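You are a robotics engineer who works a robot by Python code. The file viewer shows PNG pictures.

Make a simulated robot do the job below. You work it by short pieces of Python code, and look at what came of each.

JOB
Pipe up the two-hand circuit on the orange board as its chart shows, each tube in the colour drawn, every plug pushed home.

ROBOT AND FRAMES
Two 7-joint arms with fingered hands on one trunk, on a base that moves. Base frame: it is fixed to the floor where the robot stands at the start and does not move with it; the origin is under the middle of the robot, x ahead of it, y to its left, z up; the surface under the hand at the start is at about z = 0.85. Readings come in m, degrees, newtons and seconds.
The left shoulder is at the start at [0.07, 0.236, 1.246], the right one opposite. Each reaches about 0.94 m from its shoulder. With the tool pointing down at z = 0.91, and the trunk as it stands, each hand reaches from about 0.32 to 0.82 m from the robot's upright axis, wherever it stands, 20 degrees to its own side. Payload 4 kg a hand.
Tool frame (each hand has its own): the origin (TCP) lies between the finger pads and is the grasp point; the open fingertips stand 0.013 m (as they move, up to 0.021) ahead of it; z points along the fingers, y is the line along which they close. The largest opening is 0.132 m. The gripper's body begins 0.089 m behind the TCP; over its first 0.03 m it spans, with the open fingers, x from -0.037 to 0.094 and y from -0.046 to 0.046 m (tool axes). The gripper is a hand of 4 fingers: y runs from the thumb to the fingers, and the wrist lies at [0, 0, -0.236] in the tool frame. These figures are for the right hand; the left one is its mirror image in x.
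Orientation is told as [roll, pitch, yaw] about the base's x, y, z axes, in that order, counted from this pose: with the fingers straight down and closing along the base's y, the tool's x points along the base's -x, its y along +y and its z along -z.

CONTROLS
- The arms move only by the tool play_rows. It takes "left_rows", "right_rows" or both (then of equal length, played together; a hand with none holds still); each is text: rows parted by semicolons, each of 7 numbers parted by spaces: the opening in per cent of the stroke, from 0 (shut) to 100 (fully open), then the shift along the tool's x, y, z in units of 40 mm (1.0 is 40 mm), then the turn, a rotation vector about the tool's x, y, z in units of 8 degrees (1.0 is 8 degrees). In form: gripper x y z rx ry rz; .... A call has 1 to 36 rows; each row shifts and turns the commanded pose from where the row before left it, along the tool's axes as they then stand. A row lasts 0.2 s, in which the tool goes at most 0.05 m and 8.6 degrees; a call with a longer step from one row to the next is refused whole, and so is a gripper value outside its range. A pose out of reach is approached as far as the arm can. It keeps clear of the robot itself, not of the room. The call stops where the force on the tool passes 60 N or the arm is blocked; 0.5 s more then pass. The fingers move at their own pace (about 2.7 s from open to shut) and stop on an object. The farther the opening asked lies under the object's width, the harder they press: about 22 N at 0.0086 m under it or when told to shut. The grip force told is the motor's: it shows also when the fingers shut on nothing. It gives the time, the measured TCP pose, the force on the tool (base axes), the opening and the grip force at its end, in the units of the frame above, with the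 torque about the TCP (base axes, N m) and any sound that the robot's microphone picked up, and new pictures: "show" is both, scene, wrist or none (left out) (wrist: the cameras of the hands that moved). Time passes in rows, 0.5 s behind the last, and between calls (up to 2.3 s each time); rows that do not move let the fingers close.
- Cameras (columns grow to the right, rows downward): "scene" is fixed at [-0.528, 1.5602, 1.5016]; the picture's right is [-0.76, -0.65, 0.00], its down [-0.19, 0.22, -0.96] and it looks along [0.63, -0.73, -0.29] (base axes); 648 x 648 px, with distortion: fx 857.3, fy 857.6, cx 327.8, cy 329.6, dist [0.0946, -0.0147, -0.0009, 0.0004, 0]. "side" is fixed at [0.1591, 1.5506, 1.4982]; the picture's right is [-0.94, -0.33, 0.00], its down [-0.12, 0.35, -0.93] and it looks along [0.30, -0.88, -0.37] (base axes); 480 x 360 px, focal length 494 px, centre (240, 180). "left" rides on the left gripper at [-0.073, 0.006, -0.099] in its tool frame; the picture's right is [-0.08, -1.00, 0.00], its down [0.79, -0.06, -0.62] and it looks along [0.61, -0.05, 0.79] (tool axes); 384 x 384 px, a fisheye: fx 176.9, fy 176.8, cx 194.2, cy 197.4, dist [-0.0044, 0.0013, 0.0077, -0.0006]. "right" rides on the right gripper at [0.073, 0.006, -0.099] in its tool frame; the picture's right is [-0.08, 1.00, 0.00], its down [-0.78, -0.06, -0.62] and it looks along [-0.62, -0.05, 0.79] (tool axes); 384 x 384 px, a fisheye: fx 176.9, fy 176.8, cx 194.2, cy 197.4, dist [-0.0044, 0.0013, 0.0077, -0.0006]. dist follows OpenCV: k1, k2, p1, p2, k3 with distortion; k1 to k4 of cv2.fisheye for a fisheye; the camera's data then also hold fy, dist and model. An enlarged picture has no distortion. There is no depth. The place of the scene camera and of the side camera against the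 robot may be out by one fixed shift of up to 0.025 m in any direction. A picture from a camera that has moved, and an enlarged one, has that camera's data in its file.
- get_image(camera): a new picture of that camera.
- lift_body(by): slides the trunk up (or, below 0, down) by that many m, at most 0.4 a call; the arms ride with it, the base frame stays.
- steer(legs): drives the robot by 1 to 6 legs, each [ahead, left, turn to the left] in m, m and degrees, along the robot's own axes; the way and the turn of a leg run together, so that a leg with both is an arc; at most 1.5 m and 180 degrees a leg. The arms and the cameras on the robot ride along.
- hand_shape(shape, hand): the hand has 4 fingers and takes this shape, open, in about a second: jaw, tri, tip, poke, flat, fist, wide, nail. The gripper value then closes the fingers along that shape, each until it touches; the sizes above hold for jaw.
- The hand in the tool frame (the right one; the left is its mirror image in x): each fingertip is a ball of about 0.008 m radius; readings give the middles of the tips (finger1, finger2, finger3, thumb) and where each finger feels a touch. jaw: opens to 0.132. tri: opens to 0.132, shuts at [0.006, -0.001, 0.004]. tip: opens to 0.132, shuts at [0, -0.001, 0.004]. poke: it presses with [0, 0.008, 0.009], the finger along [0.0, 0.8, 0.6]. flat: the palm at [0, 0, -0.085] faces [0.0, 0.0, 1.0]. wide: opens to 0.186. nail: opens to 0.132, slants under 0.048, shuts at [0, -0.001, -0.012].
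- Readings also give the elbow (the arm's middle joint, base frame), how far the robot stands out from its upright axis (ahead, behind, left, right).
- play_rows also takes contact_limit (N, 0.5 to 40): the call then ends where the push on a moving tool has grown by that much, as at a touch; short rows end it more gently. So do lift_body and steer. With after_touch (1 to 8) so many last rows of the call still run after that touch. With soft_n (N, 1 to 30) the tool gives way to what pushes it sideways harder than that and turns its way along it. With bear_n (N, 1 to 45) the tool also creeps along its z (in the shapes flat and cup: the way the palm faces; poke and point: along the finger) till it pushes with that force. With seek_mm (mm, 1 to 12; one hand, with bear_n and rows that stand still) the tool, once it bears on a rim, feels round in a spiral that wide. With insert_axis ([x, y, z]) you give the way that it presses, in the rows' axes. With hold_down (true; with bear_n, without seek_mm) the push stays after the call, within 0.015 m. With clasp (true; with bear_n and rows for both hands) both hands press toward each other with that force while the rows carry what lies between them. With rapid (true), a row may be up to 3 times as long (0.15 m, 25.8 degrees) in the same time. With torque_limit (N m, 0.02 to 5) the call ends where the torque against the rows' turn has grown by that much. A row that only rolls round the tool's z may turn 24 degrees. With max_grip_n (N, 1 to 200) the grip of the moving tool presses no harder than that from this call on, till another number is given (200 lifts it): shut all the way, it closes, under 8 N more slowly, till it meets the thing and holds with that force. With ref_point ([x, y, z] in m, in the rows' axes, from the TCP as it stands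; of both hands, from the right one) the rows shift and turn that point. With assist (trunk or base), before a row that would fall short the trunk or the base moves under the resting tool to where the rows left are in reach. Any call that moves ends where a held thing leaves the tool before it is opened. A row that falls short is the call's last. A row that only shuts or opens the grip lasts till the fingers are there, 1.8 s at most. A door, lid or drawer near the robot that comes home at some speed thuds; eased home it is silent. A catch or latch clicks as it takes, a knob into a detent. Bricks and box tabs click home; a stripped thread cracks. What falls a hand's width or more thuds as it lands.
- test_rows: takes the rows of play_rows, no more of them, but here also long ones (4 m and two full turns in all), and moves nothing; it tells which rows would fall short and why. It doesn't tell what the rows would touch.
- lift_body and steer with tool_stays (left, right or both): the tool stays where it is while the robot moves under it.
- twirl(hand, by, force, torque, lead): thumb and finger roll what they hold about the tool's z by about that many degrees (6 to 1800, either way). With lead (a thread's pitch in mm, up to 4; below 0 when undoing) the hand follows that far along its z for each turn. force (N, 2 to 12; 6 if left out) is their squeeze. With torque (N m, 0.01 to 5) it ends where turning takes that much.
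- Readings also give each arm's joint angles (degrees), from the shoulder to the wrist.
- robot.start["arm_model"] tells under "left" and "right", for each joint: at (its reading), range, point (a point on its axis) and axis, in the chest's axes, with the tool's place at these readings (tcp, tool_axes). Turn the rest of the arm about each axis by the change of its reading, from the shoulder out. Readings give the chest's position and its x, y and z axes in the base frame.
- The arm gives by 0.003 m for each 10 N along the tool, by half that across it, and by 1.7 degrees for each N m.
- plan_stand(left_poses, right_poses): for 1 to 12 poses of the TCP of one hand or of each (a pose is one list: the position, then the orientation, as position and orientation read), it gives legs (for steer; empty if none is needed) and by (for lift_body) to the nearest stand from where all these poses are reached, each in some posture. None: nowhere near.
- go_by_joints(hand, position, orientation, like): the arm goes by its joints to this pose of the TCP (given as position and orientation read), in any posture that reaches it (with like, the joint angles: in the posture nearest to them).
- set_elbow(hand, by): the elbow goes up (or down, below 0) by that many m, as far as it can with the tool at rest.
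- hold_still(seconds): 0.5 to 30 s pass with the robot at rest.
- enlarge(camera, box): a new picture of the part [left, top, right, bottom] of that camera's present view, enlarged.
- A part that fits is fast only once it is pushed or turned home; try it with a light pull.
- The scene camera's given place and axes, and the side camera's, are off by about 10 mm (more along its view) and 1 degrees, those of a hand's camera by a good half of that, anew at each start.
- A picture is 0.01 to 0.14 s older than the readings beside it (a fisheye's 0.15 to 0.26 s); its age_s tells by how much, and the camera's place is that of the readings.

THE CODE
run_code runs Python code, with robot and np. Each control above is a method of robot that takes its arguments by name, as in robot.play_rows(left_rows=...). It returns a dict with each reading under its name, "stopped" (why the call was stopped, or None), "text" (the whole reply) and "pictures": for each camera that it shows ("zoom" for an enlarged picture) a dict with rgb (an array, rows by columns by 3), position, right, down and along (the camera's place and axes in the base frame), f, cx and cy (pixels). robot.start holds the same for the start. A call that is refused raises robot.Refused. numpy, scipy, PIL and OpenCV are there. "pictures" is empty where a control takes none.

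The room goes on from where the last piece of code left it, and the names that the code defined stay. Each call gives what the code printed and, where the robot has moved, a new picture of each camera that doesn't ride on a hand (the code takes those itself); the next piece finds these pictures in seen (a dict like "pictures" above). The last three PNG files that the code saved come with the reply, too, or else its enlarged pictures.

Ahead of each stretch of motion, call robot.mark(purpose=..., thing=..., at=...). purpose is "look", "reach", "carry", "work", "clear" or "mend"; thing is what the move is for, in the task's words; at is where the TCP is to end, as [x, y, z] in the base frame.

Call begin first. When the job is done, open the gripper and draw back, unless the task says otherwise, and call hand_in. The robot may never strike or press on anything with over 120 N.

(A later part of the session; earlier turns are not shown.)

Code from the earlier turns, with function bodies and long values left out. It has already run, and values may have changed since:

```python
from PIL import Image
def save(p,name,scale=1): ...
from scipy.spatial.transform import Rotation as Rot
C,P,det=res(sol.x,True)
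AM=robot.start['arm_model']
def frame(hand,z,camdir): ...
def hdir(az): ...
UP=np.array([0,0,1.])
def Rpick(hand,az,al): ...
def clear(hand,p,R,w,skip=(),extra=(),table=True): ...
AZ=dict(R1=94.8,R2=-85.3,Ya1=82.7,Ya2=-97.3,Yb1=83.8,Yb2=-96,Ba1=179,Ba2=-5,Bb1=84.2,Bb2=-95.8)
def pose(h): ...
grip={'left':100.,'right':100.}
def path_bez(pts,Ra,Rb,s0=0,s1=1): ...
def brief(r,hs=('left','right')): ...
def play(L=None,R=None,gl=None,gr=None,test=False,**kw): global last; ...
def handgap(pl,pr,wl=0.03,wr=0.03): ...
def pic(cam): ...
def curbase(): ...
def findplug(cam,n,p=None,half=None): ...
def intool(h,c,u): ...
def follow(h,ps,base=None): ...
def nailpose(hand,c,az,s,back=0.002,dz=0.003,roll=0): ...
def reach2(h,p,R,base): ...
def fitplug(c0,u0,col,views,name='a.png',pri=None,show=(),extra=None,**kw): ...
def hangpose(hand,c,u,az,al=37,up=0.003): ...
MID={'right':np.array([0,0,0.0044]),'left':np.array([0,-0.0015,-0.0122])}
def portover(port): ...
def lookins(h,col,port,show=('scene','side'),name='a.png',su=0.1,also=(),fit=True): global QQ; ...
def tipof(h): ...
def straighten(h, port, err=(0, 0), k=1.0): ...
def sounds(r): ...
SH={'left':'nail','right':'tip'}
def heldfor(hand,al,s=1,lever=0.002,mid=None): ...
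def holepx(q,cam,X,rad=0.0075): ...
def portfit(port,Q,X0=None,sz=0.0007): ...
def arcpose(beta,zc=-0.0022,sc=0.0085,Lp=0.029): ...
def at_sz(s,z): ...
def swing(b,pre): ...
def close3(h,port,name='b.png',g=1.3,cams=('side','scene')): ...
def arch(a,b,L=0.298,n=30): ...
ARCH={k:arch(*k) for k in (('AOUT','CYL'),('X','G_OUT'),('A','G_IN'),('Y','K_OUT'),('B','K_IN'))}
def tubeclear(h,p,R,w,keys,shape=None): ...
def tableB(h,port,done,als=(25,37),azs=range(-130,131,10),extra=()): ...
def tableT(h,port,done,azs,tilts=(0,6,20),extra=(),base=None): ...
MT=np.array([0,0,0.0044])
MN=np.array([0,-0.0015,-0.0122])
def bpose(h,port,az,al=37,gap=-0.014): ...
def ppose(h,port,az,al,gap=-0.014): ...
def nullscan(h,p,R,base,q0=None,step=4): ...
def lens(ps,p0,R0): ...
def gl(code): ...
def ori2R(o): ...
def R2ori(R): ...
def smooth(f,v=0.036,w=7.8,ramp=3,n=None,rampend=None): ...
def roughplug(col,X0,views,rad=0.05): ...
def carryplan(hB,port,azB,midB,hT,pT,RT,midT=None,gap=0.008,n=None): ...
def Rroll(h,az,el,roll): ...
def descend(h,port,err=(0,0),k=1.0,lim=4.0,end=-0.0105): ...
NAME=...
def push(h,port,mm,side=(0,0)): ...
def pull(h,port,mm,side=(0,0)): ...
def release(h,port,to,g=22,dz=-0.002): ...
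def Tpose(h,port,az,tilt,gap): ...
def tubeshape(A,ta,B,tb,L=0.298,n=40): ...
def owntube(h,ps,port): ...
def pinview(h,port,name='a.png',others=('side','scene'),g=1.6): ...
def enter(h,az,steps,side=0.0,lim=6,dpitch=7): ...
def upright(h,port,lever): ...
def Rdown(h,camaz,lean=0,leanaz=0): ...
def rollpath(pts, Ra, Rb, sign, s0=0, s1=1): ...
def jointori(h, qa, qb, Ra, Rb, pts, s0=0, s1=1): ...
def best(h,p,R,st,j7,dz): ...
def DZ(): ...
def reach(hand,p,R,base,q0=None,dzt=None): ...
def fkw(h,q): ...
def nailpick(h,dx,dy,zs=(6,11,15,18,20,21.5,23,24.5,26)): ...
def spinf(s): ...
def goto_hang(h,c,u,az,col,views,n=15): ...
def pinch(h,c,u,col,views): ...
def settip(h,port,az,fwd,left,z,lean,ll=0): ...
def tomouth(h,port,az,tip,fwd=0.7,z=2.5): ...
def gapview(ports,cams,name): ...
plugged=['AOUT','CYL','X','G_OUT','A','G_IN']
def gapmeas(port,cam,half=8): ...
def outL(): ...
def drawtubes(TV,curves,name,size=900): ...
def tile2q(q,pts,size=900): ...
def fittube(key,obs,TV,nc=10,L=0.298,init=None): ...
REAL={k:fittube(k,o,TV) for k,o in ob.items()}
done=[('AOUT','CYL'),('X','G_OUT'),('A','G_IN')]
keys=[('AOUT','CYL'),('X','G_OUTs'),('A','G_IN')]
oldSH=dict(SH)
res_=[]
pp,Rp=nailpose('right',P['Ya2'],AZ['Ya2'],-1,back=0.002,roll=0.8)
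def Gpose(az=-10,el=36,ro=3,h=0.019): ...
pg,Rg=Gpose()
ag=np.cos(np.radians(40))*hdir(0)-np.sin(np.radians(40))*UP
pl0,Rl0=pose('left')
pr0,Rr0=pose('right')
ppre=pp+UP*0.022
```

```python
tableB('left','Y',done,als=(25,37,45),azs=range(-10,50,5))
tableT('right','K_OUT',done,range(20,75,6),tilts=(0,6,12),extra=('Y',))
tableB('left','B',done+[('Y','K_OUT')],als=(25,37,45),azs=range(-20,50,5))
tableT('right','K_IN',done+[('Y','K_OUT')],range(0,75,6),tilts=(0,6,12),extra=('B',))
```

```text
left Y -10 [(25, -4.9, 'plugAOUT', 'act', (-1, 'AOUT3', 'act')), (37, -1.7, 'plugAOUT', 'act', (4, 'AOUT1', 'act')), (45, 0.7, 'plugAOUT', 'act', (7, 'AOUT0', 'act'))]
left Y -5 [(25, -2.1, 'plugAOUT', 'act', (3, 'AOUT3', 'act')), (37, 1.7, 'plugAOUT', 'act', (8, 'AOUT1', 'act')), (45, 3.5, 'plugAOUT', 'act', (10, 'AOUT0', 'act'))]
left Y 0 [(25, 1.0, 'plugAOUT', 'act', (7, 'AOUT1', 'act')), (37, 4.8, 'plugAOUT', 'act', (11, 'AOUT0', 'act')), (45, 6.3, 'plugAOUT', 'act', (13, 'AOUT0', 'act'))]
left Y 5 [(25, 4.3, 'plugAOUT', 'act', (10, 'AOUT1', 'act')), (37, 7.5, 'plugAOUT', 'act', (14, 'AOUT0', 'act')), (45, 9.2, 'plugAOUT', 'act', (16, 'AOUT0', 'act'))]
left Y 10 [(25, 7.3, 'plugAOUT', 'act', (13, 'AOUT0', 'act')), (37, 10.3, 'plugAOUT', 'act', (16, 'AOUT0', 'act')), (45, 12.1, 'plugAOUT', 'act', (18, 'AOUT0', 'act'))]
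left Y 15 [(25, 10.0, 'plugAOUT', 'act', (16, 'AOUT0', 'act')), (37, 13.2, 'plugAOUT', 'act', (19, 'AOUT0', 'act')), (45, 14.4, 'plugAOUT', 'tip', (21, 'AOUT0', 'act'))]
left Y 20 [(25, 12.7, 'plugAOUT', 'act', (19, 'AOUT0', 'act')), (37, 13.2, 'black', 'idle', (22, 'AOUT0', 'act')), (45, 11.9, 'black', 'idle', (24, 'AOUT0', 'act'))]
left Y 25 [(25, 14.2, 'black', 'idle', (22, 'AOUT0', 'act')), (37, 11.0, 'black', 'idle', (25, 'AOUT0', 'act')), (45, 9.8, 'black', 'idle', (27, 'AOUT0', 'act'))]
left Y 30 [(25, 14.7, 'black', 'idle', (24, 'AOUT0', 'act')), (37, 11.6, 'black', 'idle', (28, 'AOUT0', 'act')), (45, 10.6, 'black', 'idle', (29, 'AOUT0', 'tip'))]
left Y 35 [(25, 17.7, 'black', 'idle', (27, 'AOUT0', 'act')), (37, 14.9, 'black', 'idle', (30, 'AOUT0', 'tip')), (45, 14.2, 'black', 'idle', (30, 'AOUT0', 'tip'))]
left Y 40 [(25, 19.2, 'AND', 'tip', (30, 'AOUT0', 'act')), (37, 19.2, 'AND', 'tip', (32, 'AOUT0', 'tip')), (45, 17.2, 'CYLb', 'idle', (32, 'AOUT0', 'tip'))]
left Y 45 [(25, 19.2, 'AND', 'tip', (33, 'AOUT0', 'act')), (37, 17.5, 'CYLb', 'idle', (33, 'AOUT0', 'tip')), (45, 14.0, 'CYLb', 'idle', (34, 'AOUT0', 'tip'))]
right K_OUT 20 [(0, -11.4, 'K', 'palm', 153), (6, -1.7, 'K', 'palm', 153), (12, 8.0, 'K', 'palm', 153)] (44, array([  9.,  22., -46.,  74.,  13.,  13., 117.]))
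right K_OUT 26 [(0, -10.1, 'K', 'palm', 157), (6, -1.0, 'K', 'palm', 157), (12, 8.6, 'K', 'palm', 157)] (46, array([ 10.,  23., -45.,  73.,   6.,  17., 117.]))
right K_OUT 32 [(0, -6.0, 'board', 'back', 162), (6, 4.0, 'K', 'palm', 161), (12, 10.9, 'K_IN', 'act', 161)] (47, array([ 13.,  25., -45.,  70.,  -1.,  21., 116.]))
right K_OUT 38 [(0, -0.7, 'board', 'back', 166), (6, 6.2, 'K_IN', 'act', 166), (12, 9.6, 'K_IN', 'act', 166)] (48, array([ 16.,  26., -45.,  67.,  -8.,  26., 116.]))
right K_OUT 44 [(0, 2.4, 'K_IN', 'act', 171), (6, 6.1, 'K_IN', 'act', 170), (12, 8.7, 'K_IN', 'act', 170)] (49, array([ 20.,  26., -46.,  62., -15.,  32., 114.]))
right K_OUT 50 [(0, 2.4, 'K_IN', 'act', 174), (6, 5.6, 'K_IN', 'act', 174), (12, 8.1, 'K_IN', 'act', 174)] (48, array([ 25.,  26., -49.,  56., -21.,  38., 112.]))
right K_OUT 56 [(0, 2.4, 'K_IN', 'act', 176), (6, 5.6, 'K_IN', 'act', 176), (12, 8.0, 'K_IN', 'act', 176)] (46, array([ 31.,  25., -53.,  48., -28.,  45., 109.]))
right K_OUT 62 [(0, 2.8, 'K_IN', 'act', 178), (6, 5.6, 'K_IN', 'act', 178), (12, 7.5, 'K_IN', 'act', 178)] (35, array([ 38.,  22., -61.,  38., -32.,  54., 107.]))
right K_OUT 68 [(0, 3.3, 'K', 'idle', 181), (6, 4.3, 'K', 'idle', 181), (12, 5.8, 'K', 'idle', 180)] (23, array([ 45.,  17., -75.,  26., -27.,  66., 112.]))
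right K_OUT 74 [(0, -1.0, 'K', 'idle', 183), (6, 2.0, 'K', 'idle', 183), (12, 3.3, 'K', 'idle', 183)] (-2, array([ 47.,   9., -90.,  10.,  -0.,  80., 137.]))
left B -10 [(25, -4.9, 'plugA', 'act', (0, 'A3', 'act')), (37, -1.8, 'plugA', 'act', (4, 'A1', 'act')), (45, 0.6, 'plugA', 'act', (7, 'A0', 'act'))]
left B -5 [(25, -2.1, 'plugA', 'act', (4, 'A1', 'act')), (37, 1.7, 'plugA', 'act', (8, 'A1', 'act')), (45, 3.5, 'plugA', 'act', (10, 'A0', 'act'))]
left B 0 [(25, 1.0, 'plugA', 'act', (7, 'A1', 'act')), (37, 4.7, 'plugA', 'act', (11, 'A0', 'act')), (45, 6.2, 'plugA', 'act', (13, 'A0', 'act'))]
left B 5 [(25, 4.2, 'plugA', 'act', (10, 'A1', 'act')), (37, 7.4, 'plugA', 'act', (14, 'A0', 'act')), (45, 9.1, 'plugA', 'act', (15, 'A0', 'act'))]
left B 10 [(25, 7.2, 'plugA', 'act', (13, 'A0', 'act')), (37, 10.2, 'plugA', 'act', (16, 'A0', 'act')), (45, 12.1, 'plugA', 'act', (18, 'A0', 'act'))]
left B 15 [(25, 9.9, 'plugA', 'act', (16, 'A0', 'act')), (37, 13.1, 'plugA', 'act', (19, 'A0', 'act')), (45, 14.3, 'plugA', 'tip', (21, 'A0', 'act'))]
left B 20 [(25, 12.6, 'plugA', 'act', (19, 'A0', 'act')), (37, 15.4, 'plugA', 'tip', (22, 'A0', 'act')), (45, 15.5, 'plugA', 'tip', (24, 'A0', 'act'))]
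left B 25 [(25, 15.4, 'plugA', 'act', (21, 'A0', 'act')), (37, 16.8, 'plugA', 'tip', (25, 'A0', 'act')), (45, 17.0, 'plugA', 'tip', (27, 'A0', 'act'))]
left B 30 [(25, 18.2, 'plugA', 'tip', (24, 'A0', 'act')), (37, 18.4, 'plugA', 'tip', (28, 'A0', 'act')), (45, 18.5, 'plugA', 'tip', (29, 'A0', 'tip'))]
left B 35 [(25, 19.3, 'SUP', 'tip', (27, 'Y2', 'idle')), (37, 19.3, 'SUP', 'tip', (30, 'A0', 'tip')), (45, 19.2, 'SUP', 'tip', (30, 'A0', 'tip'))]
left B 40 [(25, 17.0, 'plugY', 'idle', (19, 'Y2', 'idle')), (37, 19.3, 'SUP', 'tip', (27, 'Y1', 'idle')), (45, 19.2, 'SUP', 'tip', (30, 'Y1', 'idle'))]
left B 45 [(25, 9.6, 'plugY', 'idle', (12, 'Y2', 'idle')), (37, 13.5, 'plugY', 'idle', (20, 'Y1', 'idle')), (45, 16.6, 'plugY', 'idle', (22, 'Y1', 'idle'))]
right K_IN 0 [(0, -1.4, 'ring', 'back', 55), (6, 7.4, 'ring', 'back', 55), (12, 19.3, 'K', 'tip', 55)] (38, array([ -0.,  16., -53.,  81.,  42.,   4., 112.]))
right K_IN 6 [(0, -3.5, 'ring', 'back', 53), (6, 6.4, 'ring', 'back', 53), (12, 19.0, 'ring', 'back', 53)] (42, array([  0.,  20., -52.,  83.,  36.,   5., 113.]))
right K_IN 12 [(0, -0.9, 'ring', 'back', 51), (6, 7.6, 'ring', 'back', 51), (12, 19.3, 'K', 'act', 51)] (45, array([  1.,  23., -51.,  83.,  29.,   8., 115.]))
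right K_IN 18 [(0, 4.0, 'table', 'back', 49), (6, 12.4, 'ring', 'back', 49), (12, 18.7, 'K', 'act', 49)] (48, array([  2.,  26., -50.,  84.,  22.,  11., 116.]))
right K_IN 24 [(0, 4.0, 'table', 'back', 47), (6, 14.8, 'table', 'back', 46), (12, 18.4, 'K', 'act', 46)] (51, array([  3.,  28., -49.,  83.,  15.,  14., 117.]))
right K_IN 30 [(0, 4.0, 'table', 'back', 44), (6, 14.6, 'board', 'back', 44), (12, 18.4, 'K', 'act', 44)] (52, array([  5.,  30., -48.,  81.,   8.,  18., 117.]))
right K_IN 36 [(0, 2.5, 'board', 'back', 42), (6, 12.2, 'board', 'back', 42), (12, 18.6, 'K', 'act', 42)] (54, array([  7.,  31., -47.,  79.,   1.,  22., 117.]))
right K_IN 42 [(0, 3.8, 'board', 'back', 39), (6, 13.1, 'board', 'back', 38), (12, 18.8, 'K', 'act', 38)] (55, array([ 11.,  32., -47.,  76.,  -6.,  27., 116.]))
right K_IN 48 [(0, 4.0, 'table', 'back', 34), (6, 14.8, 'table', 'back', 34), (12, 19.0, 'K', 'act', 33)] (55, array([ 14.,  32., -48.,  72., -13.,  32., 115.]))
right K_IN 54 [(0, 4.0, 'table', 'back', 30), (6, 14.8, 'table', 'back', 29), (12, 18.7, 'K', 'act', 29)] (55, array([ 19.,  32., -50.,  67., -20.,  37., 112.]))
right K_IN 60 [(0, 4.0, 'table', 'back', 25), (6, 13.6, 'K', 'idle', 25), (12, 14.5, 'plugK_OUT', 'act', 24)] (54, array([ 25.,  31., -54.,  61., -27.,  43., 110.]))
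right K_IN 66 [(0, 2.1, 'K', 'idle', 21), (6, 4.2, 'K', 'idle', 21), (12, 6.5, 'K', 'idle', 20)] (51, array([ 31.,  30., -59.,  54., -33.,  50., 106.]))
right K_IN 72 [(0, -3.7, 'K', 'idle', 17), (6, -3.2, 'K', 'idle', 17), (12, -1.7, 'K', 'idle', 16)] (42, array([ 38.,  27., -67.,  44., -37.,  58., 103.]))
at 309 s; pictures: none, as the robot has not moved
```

```python
robot.mark(purpose='reach',thing='yellow plug in green valve OUT (left); plug of second yellow tube (right)',at=[float(v) for v in pg])
last=robot.hand_shape(shape='tip',hand='left'); SH['left']='tip'; MID['left']=MT.copy(); grip['left']=100
last=robot.hand_shape(shape='nail',hand='right'); SH['right']='nail'; MID['right']=np.array([0,-0.0005,-0.012]); grip['right']=100
brief(last)
pl0,Rl0=pose('left'); pr0,Rr0=pose('right')
fL=path_bez([pl0,pg-ag*0.135,pg-ag*0.10,pg-ag*0.022],Rl0,Rg,0,0.6)
fR,ro=rollpath([pr0,pr0+np.array([-0.03,-0.06,0.04]),ppre+UP*0.09,ppre],Rr0,Rp,1,0,0.9)
R_=smooth(fR,ramp=2,rampend=4); n=len(R_); L_=smooth(fL,ramp=5,rampend=5,n=n)
gl=[max(30,100-7.4*(i+1)) for i in range(n+2)]; gr=[max(18,100-7.4*(i+1)) for i in range(n+2)]
plugged.remove('G_OUT')
print([ (int(clear('left',p,R,g*0.00132,skip=('G_OUT',))[0][0]),tubeclear('left',p,R,g*0.00132,keys)[0]) for (p,R),g in zip(L_,gl)])
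plugged.append('G_OUT')
print([int(clear('right',p,R,g*0.00132)[0][0]) for (p,R),g in zip(R_,gr)])
L_+=[L_[-1]]*2; R_+=[R_[-1]]*2
print(play(L=L_,R=R_,gl=gl,gr=gr,test=True)[:200],follow('left',L_))
```

```text
stopped: None t 311.1 {}
left ('position', [0.6467, 0.5521, 1.0301]) ('orientation', [-0.2, 25.2, 170.0]) ('force', [0.0, 0.1, -0.4]) ('width', 0.1301) ('finger_force', 0.0) ('joint angles', [54.8, 83.8, -78.0, 134.3, -54.9, -36.1, 38.1])
right ('position', [0.5845, 0.1978, 0.9444]) ('orientation', [-0.2, -37.2, 57.9]) ('force', [0.4, -0.2, -0.6]) ('width', 0.1317) ('finger_force', 0.1) ('joint angles', [78.3, 38.1, -125.2, 116.6, -13.2, -23.8, -12.9])
[(122, 119), (119, 116), (114, 111), (108, 104), (101, 96), (94, 89), (88, 84), (83, 79), (78, 73), (73, 68), (69, 64), (64, 59), (59, 54), (53, 47), (45, 38), (36, 28), (28, 20), (22, 15), (18, 14), (18, 19), (21, 22), (22, 25), (24, 28), (25, 30), (25, 30)]
[65, 76, 83, 92, 90, 90, 91, 92, 94, 96, 99, 101, 103, 102, 100, 98, 97, 95, 88, 83, 75, 60, 40, 27, 23]
every row is in reach
left fingertips at the last pose, as now bent (base frame): [[0.738, 0.4, 0.92], [0.77, 0.421, 0.93], [0.764, 0.393, 0.957], [0.8, 0.568, 0.937]]
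right fingertips at the last pos ([11, 11, 12, 12, 12, 13, 13, 13, 13, 13, 14, 15, 16, 18, 20, 23, 25, 27, 29, 32, 34, 35, 37, 37, 37, 37, 37], array([  9.,  58., -53., 106.,  15., -38., -31.]))
at 311 s; pictures: scene, side
```

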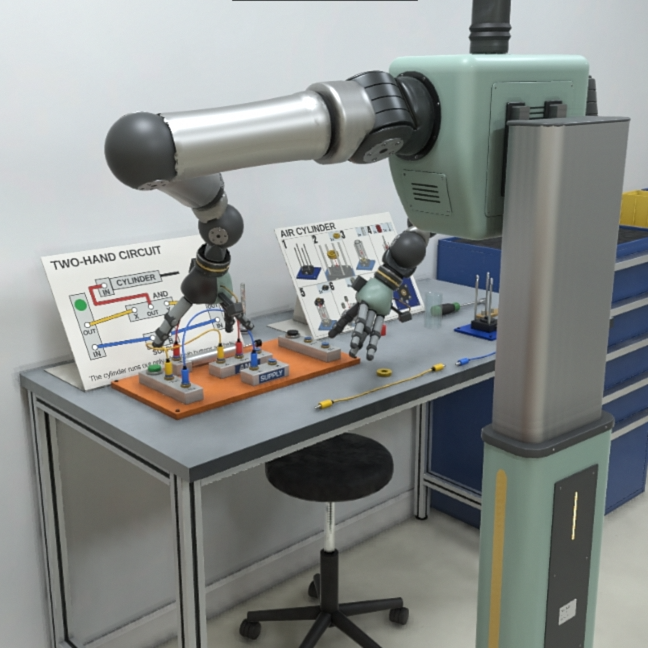

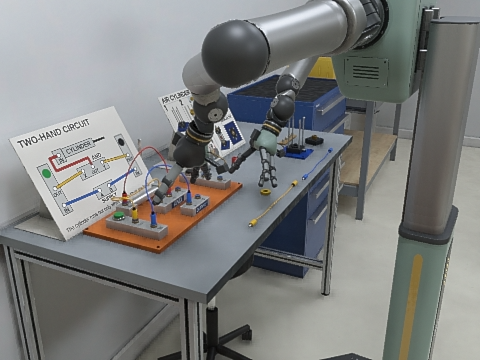

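```python
r=play(L=L_,R=R_,gl=gl,gr=gr); brief(r); print(r.get('left_touch'),r.get('right_touch'))
c,u,Q=fitplug(P['G_OUT']+UP*0.0142,-UP,'Y',['left'],name='a.png',show=('scene','side'),su=0.01,pri=lambda cc,uu:np.array([(cc[2]-P['G_OUT'][2]-0.0142)/0.0002]))
p,R=pose('left'); ct,ut=intool('left',c,u); print('plug in tool',(ct*1000).round(1),'vs P',((c-P['G_OUT'])*1000).round(1),r['left_fingertips'])
o=findplug('right','Ya2'); print(o[0],o[1],o[4]); Image.fromarray(o[3]).resize((640,640)).save('b.png')
p,R=pose('right'); print('Ya2 in tool',(R.T@(o[0]-p)*1000).round(1),r['right_fingertips'])
save(pic('left'),'c.png',2.2)
```

```text
stopped: None t 316.8 {}
left ('position', [0.7817, 0.4944, 0.9368]) ('orientation', [-4.1, 53.8, 165.0]) ('force', [-0.2, -0.4, -0.2]) ('width', 0.0398) ('finger_force', 0.0) ('joint angles', [41.7, 63.6, -96.0, 106.8, 23.8, -41.3, -16.5])
right ('position', [0.4773, -0.0002, 0.8707]) ('orientation', [0.6, 0.0, -97.2]) ('force', [0.1, -0.3, 0.6]) ('width', 0.0239) ('finger_force', 0.1) ('joint angles', [73.1, 46.3, -119.6, 114.8, -54.6, -27.9, 150.0])
None None
plug [0.8037 0.4973 0.9151] az -147.6 el -90.0 [11, array([0.])] med 0.01
plug in tool [-5.4 -6.3 29.9] vs P [ 1.3  1.4 14.2] [[-0.0234, 0.1029, -0.0119], [-0.0007, 0.0279, 0.0049], [0.0232, 0.1023, -0.0124], [-0.0003, -0.0287, 0.0029]]
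[ 0.4765 -0.0038  0.8577] -97.66578865660478 2.852215946981369
Ya2 in tool [-3.7 -0.5 13. ] [[0.0236, 0.1012, -0.0103], [0.0005, 0.0205, -0.0111], [-0.0225, 0.1036, -0.0119], [-0.0001, -0.0218, -0.0129]]
at 317 s; pictures: scene, side, a.png, b.png, c.png
```

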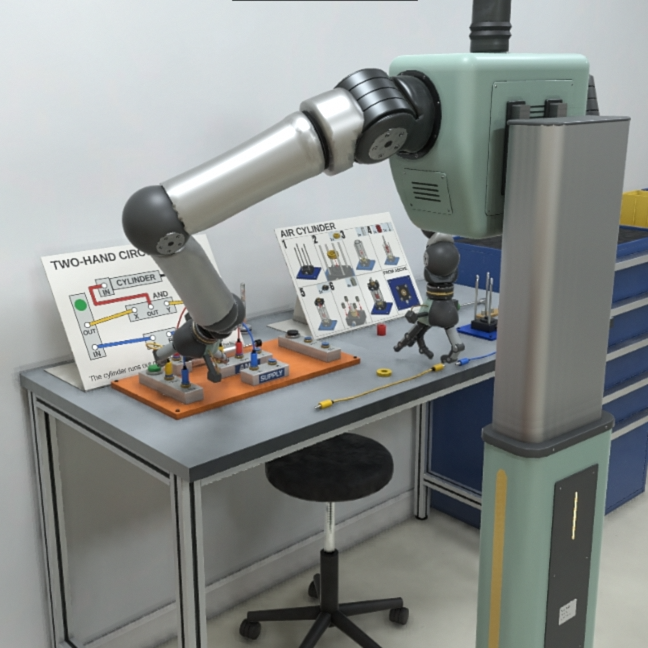

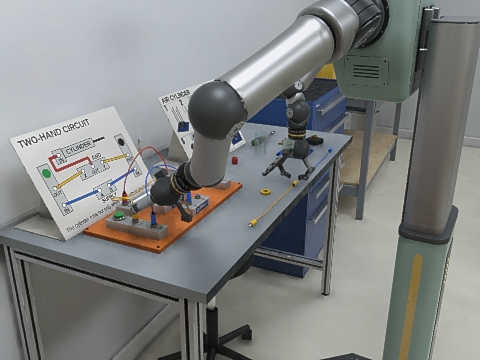

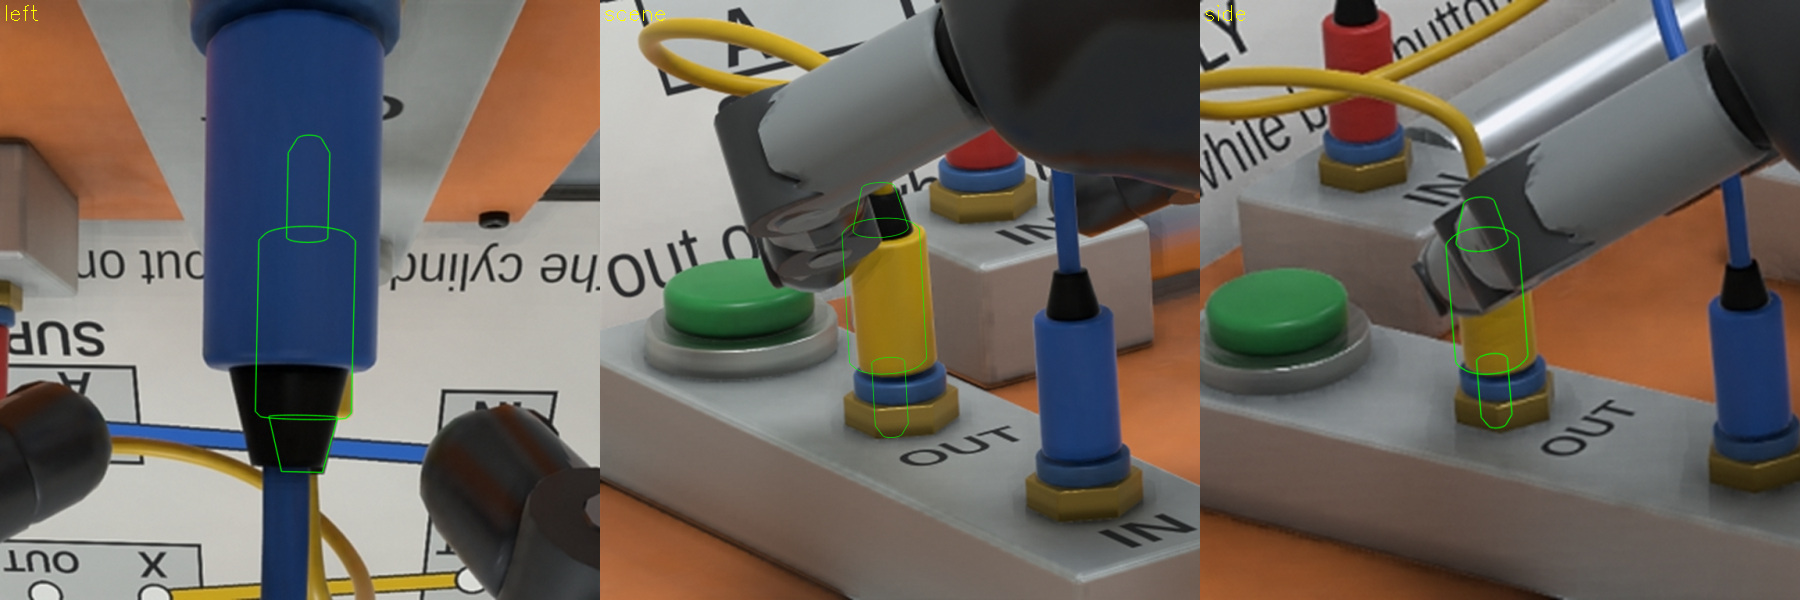

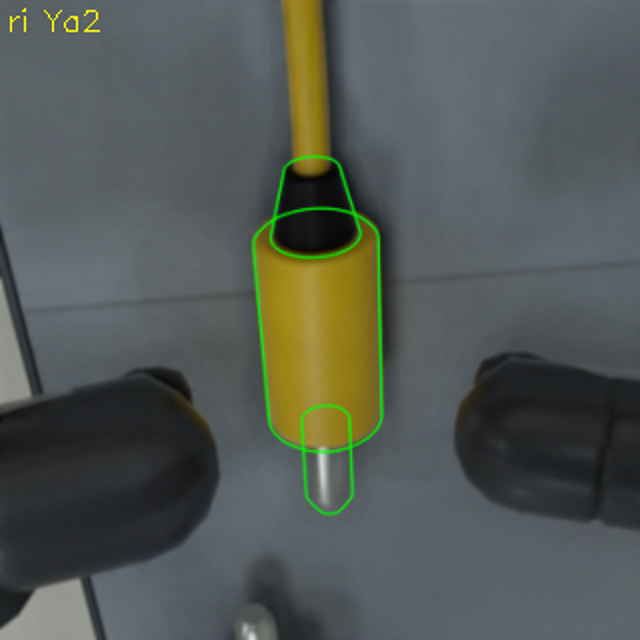

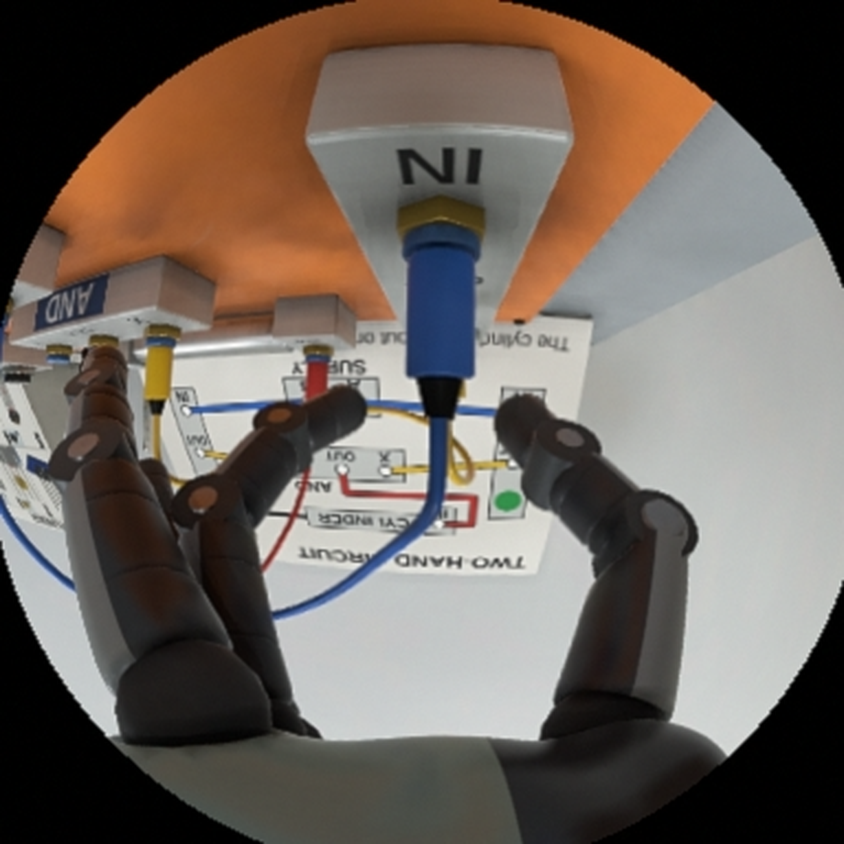

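```python
p,R=pose('left'); tgt=pg+np.array([0,0.0012,0])
robot.mark(purpose='reach',thing='yellow plug in green valve OUT',at=[float(v) for v in tgt])
ps=[(p+(tgt-p)*s,Rg) for s in (0.2,0.5,0.8,0.95,1,1)]
r=play(L=ps,gl=[27,24,21,18,18,18]); brief(r,('left',)); print(r.get('left_touch'))
p,R=pose('left'); r=play(L=[(p,R)]*2,gl=0,max_grip_n=22); brief(r,('left',)); print(r.get('left_touch'),r['left_fingertips'],r.get('left_mean force'))
t=[gapmeas('G_OUT','scene',12),gapmeas('G_OUT','side',9)]; Image.fromarray(np.hstack(t)).save('a.png')
```

```text
stopped: None t 318.5 {}
left ('position', [0.7978, 0.4975, 0.9211]) ('orientation', [-4.0, 53.8, 165.0]) ('force', [-0.3, -1.1, -0.2]) ('width', 0.0239) ('finger_force', 0.0) ('joint angles', [41.8, 61.6, -95.2, 102.0, 21.8, -38.8, -14.5])
None
stopped: None t 320.7 {}
left ('position', [0.7981, 0.4972, 0.9209]) ('orientation', [-3.9, 53.7, 165.1]) ('force', [-0.4, -1.9, 0.5]) ('width', 0.0096) ('finger_force', 21.1) ('joint angles', [41.8, 61.7, -95.1, 101.9, 21.7, -38.7, -14.4])
[None, [0.0002, 0.0094, 0.0048], None, [0.0009, -0.0051, 0.0028]] [[-0.0228, 0.0862, 0.0], [0.0, 0.0126, 0.0045], [0.0227, 0.0812, 0.0029], [0.0003, -0.0121, 0.0029]] [0.26, -0.54, 0.06]
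G_OUT scene px/mm vertical 10.20 (900, 900, 3)
G_OUT side px/mm vertical 13.43 (900, 1200, 3)
at 321 s; pictures: scene, side, a.png
```

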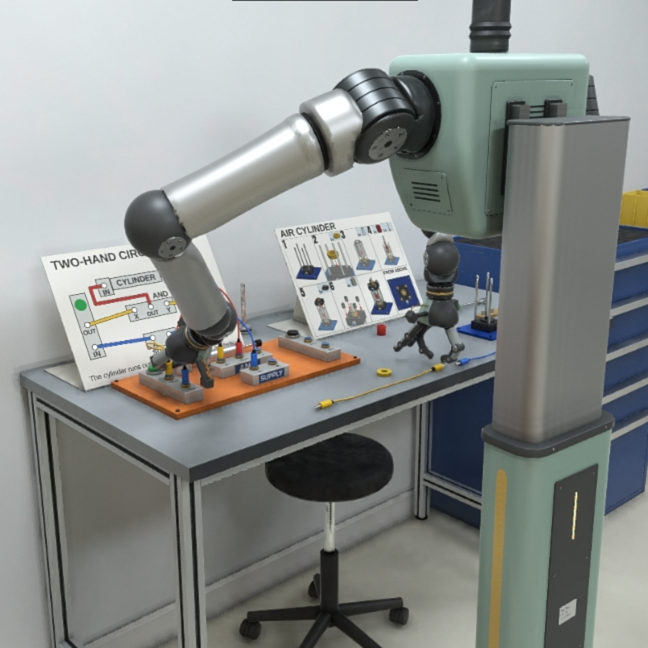

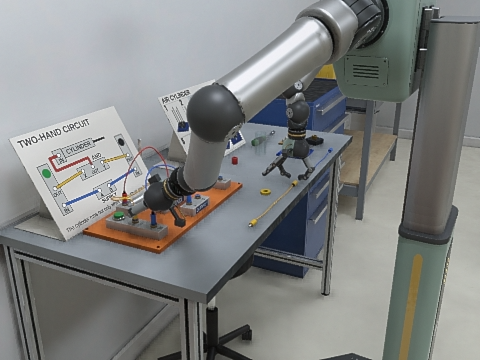

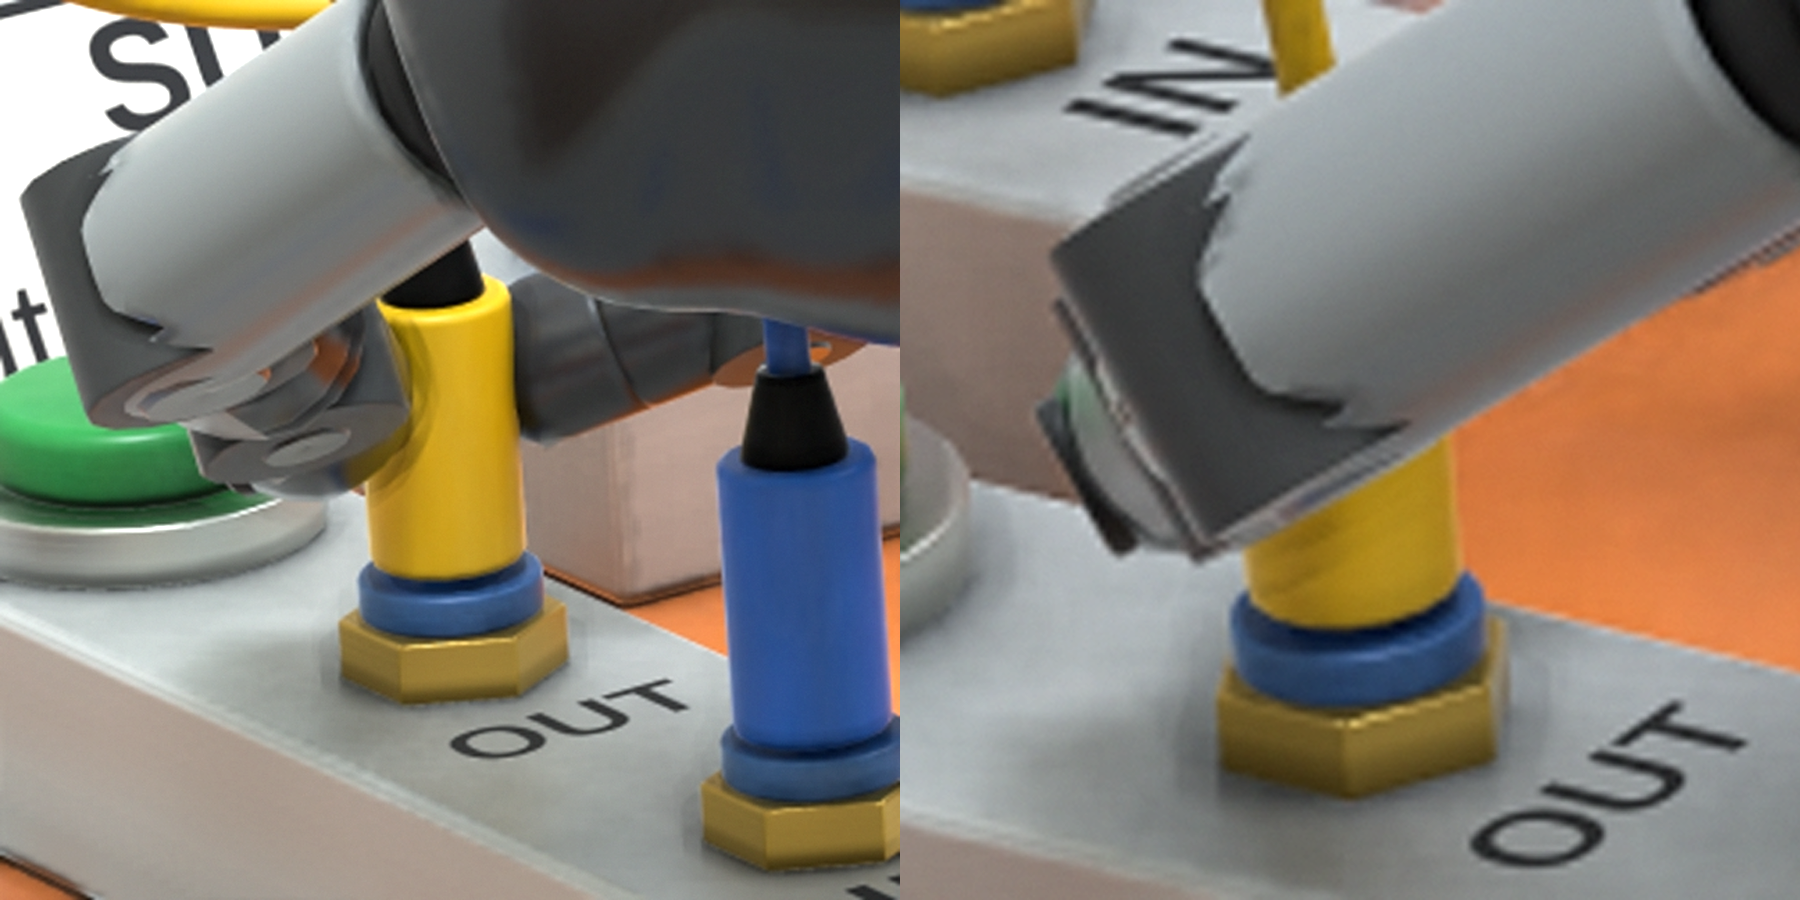

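```python
p,R=pose('left'); robot.mark(purpose='work',thing='push plug home into '+NAME['G_OUT'],at=[float(v) for v in p-UP*0.003])
r=push('left','G_OUT',12)
t=[gapmeas('G_OUT','scene',12),gapmeas('G_OUT','side',9)]; Image.fromarray(np.hstack(t)).save('a.png')
```

```text
stopped: None t 322.8 {}
left ('position', [0.8001, 0.4973, 0.9187]) ('orientation', [-3.7, 54.6, 165.5]) ('force', [-2.5, 2.4, 18.5]) ('width', 0.0102) ('finger_force', 21.5) ('joint angles', [41.1, 60.7, -95.1, 100.5, 23.2, -38.3, -14.9])
[] [-2.31, 1.54, 17.26] [None, [-0.0002, 0.0093, 0.0044], None, [-0.0001, -0.0052, 0.0031]]
G_OUT scene px/mm vertical 10.20 (900, 900, 3)
G_OUT side px/mm vertical 13.43 (900, 1200, 3)
at 323 s; pictures: scene, side, a.png
```

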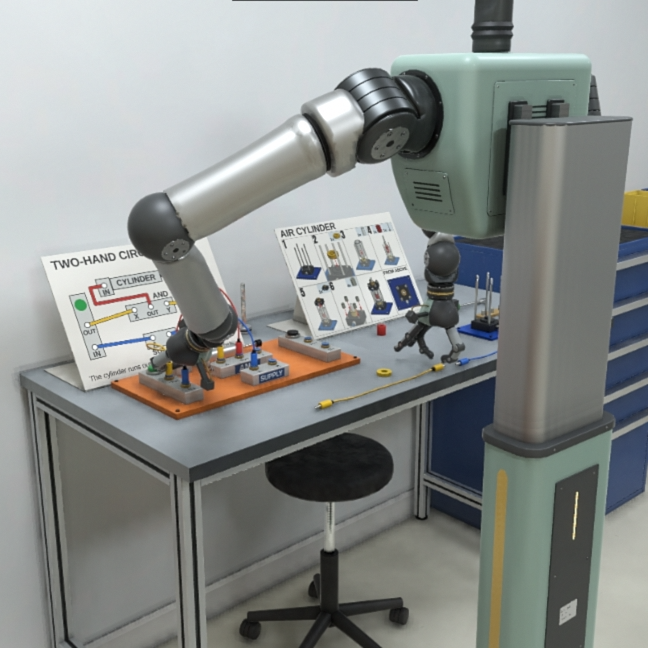

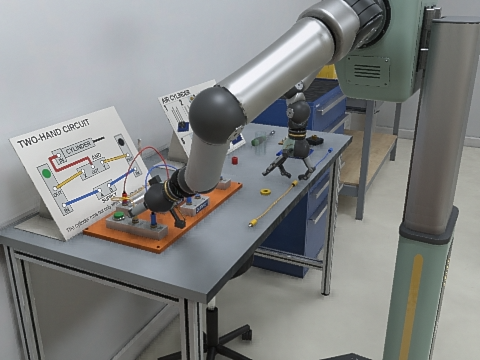

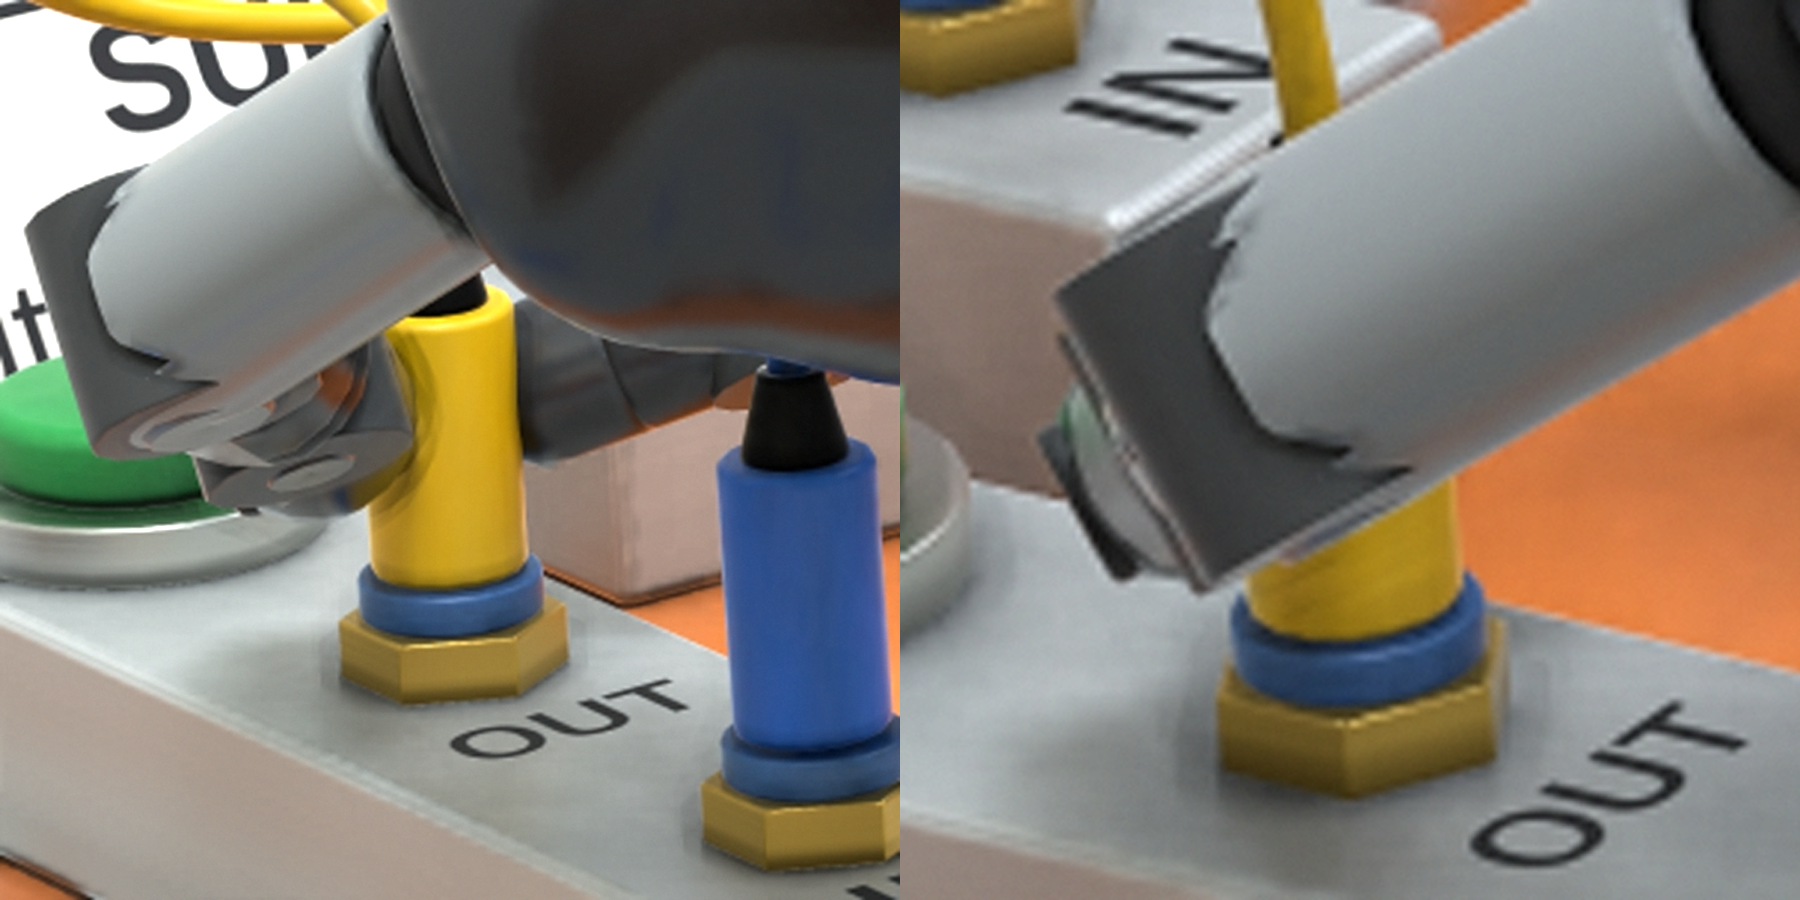

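```python
for Hc in ([0.522,0.335,0.90],[0.55,0.33,0.90],[0.58,0.32,0.90]):
    Hc=np.array(Hc)
    for az in (-30,-18,0):
        pb,Rb_=hangpose('left',Hc,-UP,az); pw=pb-hdir(az)*0.08+UP*0.035
        RT=Rpick('right',82,50); pT=Hc-hdir(82)*0.055; pT[2]=1.17
        print(Hc,az,'L',reach('left',pb,Rb_,curbase(),q0=last['left_joint angles']),reach('left',pw,Rb_,curbase(),q0=last['left_joint angles'])[0],clear('left',pb,Rb_,0.03)[0],handgap((pb,Rb_),(pT,RT)))
    print('R',reach('right',pT,RT,curbase(),q0=last['right_joint angles']),nullscan('right',pT,RT,curbase(),q0=reach('right',pT,RT,curbase(),q0=last['right_joint angles'])[1]))
```

```text
[0.522 0.335 0.9  ] -30 L (np.float64(17.2627796313063), array([ 13.5483,  50.1097, -90.2232, 126.7372,  41.3093, -56.7424, -57.2582])) 6.413780720005576 (np.float64(41.7), 'table', 'idle') (120, 'wrist', 'act')
[0.522 0.335 0.9  ] -18 L (np.float64(18.1611471784404), array([  0.9927,  38.4455, -80.8582, 124.2347,  65.8389, -58.2123, -79.6737])) 8.349692496591103 (np.float64(41.7), 'table', 'idle') (106, 'wrist', 'act')
[0.522 0.335 0.9  ] 0 L (np.float64(13.213099527948117), array([  57.9469,   28.3122, -133.7869,  123.5037,   21.9091,  -93.4165,   23.6008])) 13.495569564281936 (np.float64(41.7), 'table', 'idle') (85, 'wrist', 'act')
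R (np.float64(-44.961370800823005), array([ 68.4653,  36.1187, -69.4565, 135.1518, -67.1048,  -8.4978, 171.    ])) j7=-147(m3,ez1.56) j7=-150(m8,ez1.51) j7=-153(m9,ez1.45) j7=-156(m9,ez1.40) j7=-158(m10,ez1.33) j7=-160(m3,ez1.25)
[0.55 0.33 0.9 ] -30 L (np.float64(18.977274377888108), array([ 19.3322,  50.9278, -89.5131, 125.0227,  29.2738, -58.1651, -45.4111])) 7.553743473999049 (np.float64(41.7), 'table', 'idle') (120, 'wrist', 'act')
[0.55 0.33 0.9 ] -18 L (np.float64(21.52296212997912), array([ 16.3381,  41.5712, -92.5353, 122.477 ,  59.5508, -64.3192, -63.3819])) 9.454611709640204 (np.float64(41.7), 'table', 'idle') (106, 'wrist', 'act')
[0.55 0.33 0.9 ] 0 L (np.float64(18.216783253257944), array([  55.4092,   31.1213, -128.7832,  121.2213,   28.7426,  -90.3364,   11.7224])) 12.88096232361633 (np.float64(41.7), 'table', 'idle') (85, 'wrist', 'act')
R (np.float64(-23.283267180373407), array([ 69.8583,  36.3595, -70.2378, 130.132 , -65.8567,  -5.7666, 171.    ])) j7=-149(m3,ez1.55) j7=-153(m13,ez1.50) j7=-157(m13,ez1.45) j7=-161(m14,ez1.39) j7=-163(m15,ez1.33) j7=-166(m3,ez1.25)
[0.58 0.32 0.9 ] -30 L (np.float64(21.5824631368408), array([ 24.788 ,  50.2407, -87.9115, 122.4175,  15.9898, -58.818 , -33.2745])) 9.333723549430402 (np.float64(41.7), 'table', 'idle') (120, 'wrist', 'act')
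[0.58 0.32 0.9 ] -18 L (np.float64(23.40481898571457), array([ 24.7907,  43.1866, -94.1857, 120.5952,  42.0998, -67.6229, -44.5746])) 11.551715355951046 (np.float64(41.7), 'table', 'idle') (106, 'wrist', 'act')
[0.58 0.32 0.9 ] 0 L (np.float64(26.26384794192758), array([  49.428 ,   33.0374, -119.9262,  117.7362,   37.2752,  -87.4913,   -4.34  ])) 14.217619022715553 (np.float64(41.7), 'table', 'idle') (85, 'wrist', 'act')
R (np.float64(-2.7712780816257467), array([ 74.404 ,  37.6354, -74.8385, 124.9571, -61.7807,  -1.7125, 171.    ])) j7=-152(m2,ez1.54) j7=-157(m17,ez1.50) j7=-162(m18,ez1.44) j7=-166(m19,ez1.38) j7=-169(m20,ez1.33) j7=-173(m2,ez1.25)
at 323 s; pictures: none, as the robot has not moved
```

```python
q0=np.array(last['right_joint angles'])
for x,y in ((0.52,0.20),(0.56,0.20),(0.60,0.20),(0.56,0.26),(0.60,0.26)):
    o=[]
    for az in (50,65,82):
        for el in (50,65):
            pT=np.array([x,y,1.165]); RT=Rpick('right',az,el)
            m,q=reach('right',pT,RT,curbase(),q0=q0)
            o.append('az%d el%d m%d j7=%d'%(az,el,m,q[6]))
    print(x,y,o)
src=None
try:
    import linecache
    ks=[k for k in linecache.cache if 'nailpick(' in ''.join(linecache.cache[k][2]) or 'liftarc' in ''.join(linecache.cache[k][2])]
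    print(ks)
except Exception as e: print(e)
```

```text
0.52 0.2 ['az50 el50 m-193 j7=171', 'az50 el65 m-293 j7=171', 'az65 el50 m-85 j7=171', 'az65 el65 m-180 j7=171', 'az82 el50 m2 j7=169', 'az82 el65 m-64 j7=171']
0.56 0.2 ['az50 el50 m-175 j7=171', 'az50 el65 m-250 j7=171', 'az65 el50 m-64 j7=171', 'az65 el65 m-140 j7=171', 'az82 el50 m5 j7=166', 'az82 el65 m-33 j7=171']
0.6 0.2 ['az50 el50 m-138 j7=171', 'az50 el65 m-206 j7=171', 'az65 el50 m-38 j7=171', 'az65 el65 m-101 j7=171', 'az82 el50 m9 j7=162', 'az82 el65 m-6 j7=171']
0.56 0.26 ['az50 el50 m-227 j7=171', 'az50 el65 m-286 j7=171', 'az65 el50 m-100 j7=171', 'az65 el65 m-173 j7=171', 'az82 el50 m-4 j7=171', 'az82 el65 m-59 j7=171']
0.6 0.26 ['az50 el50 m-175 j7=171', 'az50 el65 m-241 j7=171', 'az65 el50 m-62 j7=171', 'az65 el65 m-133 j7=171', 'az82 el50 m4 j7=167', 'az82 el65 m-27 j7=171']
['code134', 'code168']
at 323 s; pictures: none, as the robot has not moved
```

```python
ks=sorted([k for k in linecache.cache if k.startswith('code')],key=lambda k:int(k[4:])); print(ks[-60:])
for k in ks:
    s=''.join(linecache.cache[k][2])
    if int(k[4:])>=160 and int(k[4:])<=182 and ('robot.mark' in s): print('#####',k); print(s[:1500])
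```

```text
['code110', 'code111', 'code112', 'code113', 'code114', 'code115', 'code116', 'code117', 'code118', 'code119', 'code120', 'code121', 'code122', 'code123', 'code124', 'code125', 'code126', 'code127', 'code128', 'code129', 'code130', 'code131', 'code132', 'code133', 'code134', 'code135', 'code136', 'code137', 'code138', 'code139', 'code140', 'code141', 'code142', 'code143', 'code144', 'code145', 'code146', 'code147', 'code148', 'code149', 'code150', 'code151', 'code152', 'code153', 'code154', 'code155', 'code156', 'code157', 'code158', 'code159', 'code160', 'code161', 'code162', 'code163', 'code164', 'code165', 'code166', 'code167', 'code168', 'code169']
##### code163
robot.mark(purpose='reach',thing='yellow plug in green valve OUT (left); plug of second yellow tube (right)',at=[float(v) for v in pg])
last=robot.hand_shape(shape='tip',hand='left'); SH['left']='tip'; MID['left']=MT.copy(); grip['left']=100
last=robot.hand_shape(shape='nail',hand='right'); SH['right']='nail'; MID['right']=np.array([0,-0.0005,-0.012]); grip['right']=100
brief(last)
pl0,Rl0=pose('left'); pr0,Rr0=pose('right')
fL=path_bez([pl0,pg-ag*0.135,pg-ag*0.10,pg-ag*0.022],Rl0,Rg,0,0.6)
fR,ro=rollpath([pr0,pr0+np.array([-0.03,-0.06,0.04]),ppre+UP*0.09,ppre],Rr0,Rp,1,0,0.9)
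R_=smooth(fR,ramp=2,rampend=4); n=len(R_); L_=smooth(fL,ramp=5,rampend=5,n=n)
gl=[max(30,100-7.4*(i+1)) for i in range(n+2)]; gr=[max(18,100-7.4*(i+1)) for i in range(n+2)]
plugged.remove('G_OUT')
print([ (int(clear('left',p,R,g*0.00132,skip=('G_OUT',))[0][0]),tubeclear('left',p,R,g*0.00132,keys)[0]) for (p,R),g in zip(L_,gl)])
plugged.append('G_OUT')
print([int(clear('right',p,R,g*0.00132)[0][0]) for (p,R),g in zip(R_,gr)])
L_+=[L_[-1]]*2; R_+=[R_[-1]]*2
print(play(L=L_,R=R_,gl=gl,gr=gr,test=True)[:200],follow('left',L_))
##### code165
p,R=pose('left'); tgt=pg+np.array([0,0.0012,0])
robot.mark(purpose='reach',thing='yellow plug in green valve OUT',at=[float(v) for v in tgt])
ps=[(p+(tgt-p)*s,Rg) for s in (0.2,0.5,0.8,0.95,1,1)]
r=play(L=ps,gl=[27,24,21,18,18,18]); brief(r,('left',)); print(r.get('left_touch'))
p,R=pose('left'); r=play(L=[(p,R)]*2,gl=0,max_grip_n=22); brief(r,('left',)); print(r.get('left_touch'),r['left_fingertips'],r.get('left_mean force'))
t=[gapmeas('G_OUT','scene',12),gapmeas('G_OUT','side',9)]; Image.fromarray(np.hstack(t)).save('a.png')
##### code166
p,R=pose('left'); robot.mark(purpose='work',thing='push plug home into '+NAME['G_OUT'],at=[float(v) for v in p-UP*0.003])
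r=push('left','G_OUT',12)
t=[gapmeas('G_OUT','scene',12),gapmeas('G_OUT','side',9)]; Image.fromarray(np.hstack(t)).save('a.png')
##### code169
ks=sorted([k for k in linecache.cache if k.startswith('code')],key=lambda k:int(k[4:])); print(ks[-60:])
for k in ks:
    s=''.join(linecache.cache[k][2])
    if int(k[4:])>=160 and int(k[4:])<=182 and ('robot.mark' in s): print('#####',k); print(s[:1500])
at 323 s; pictures: none, as the robot has not moved
```

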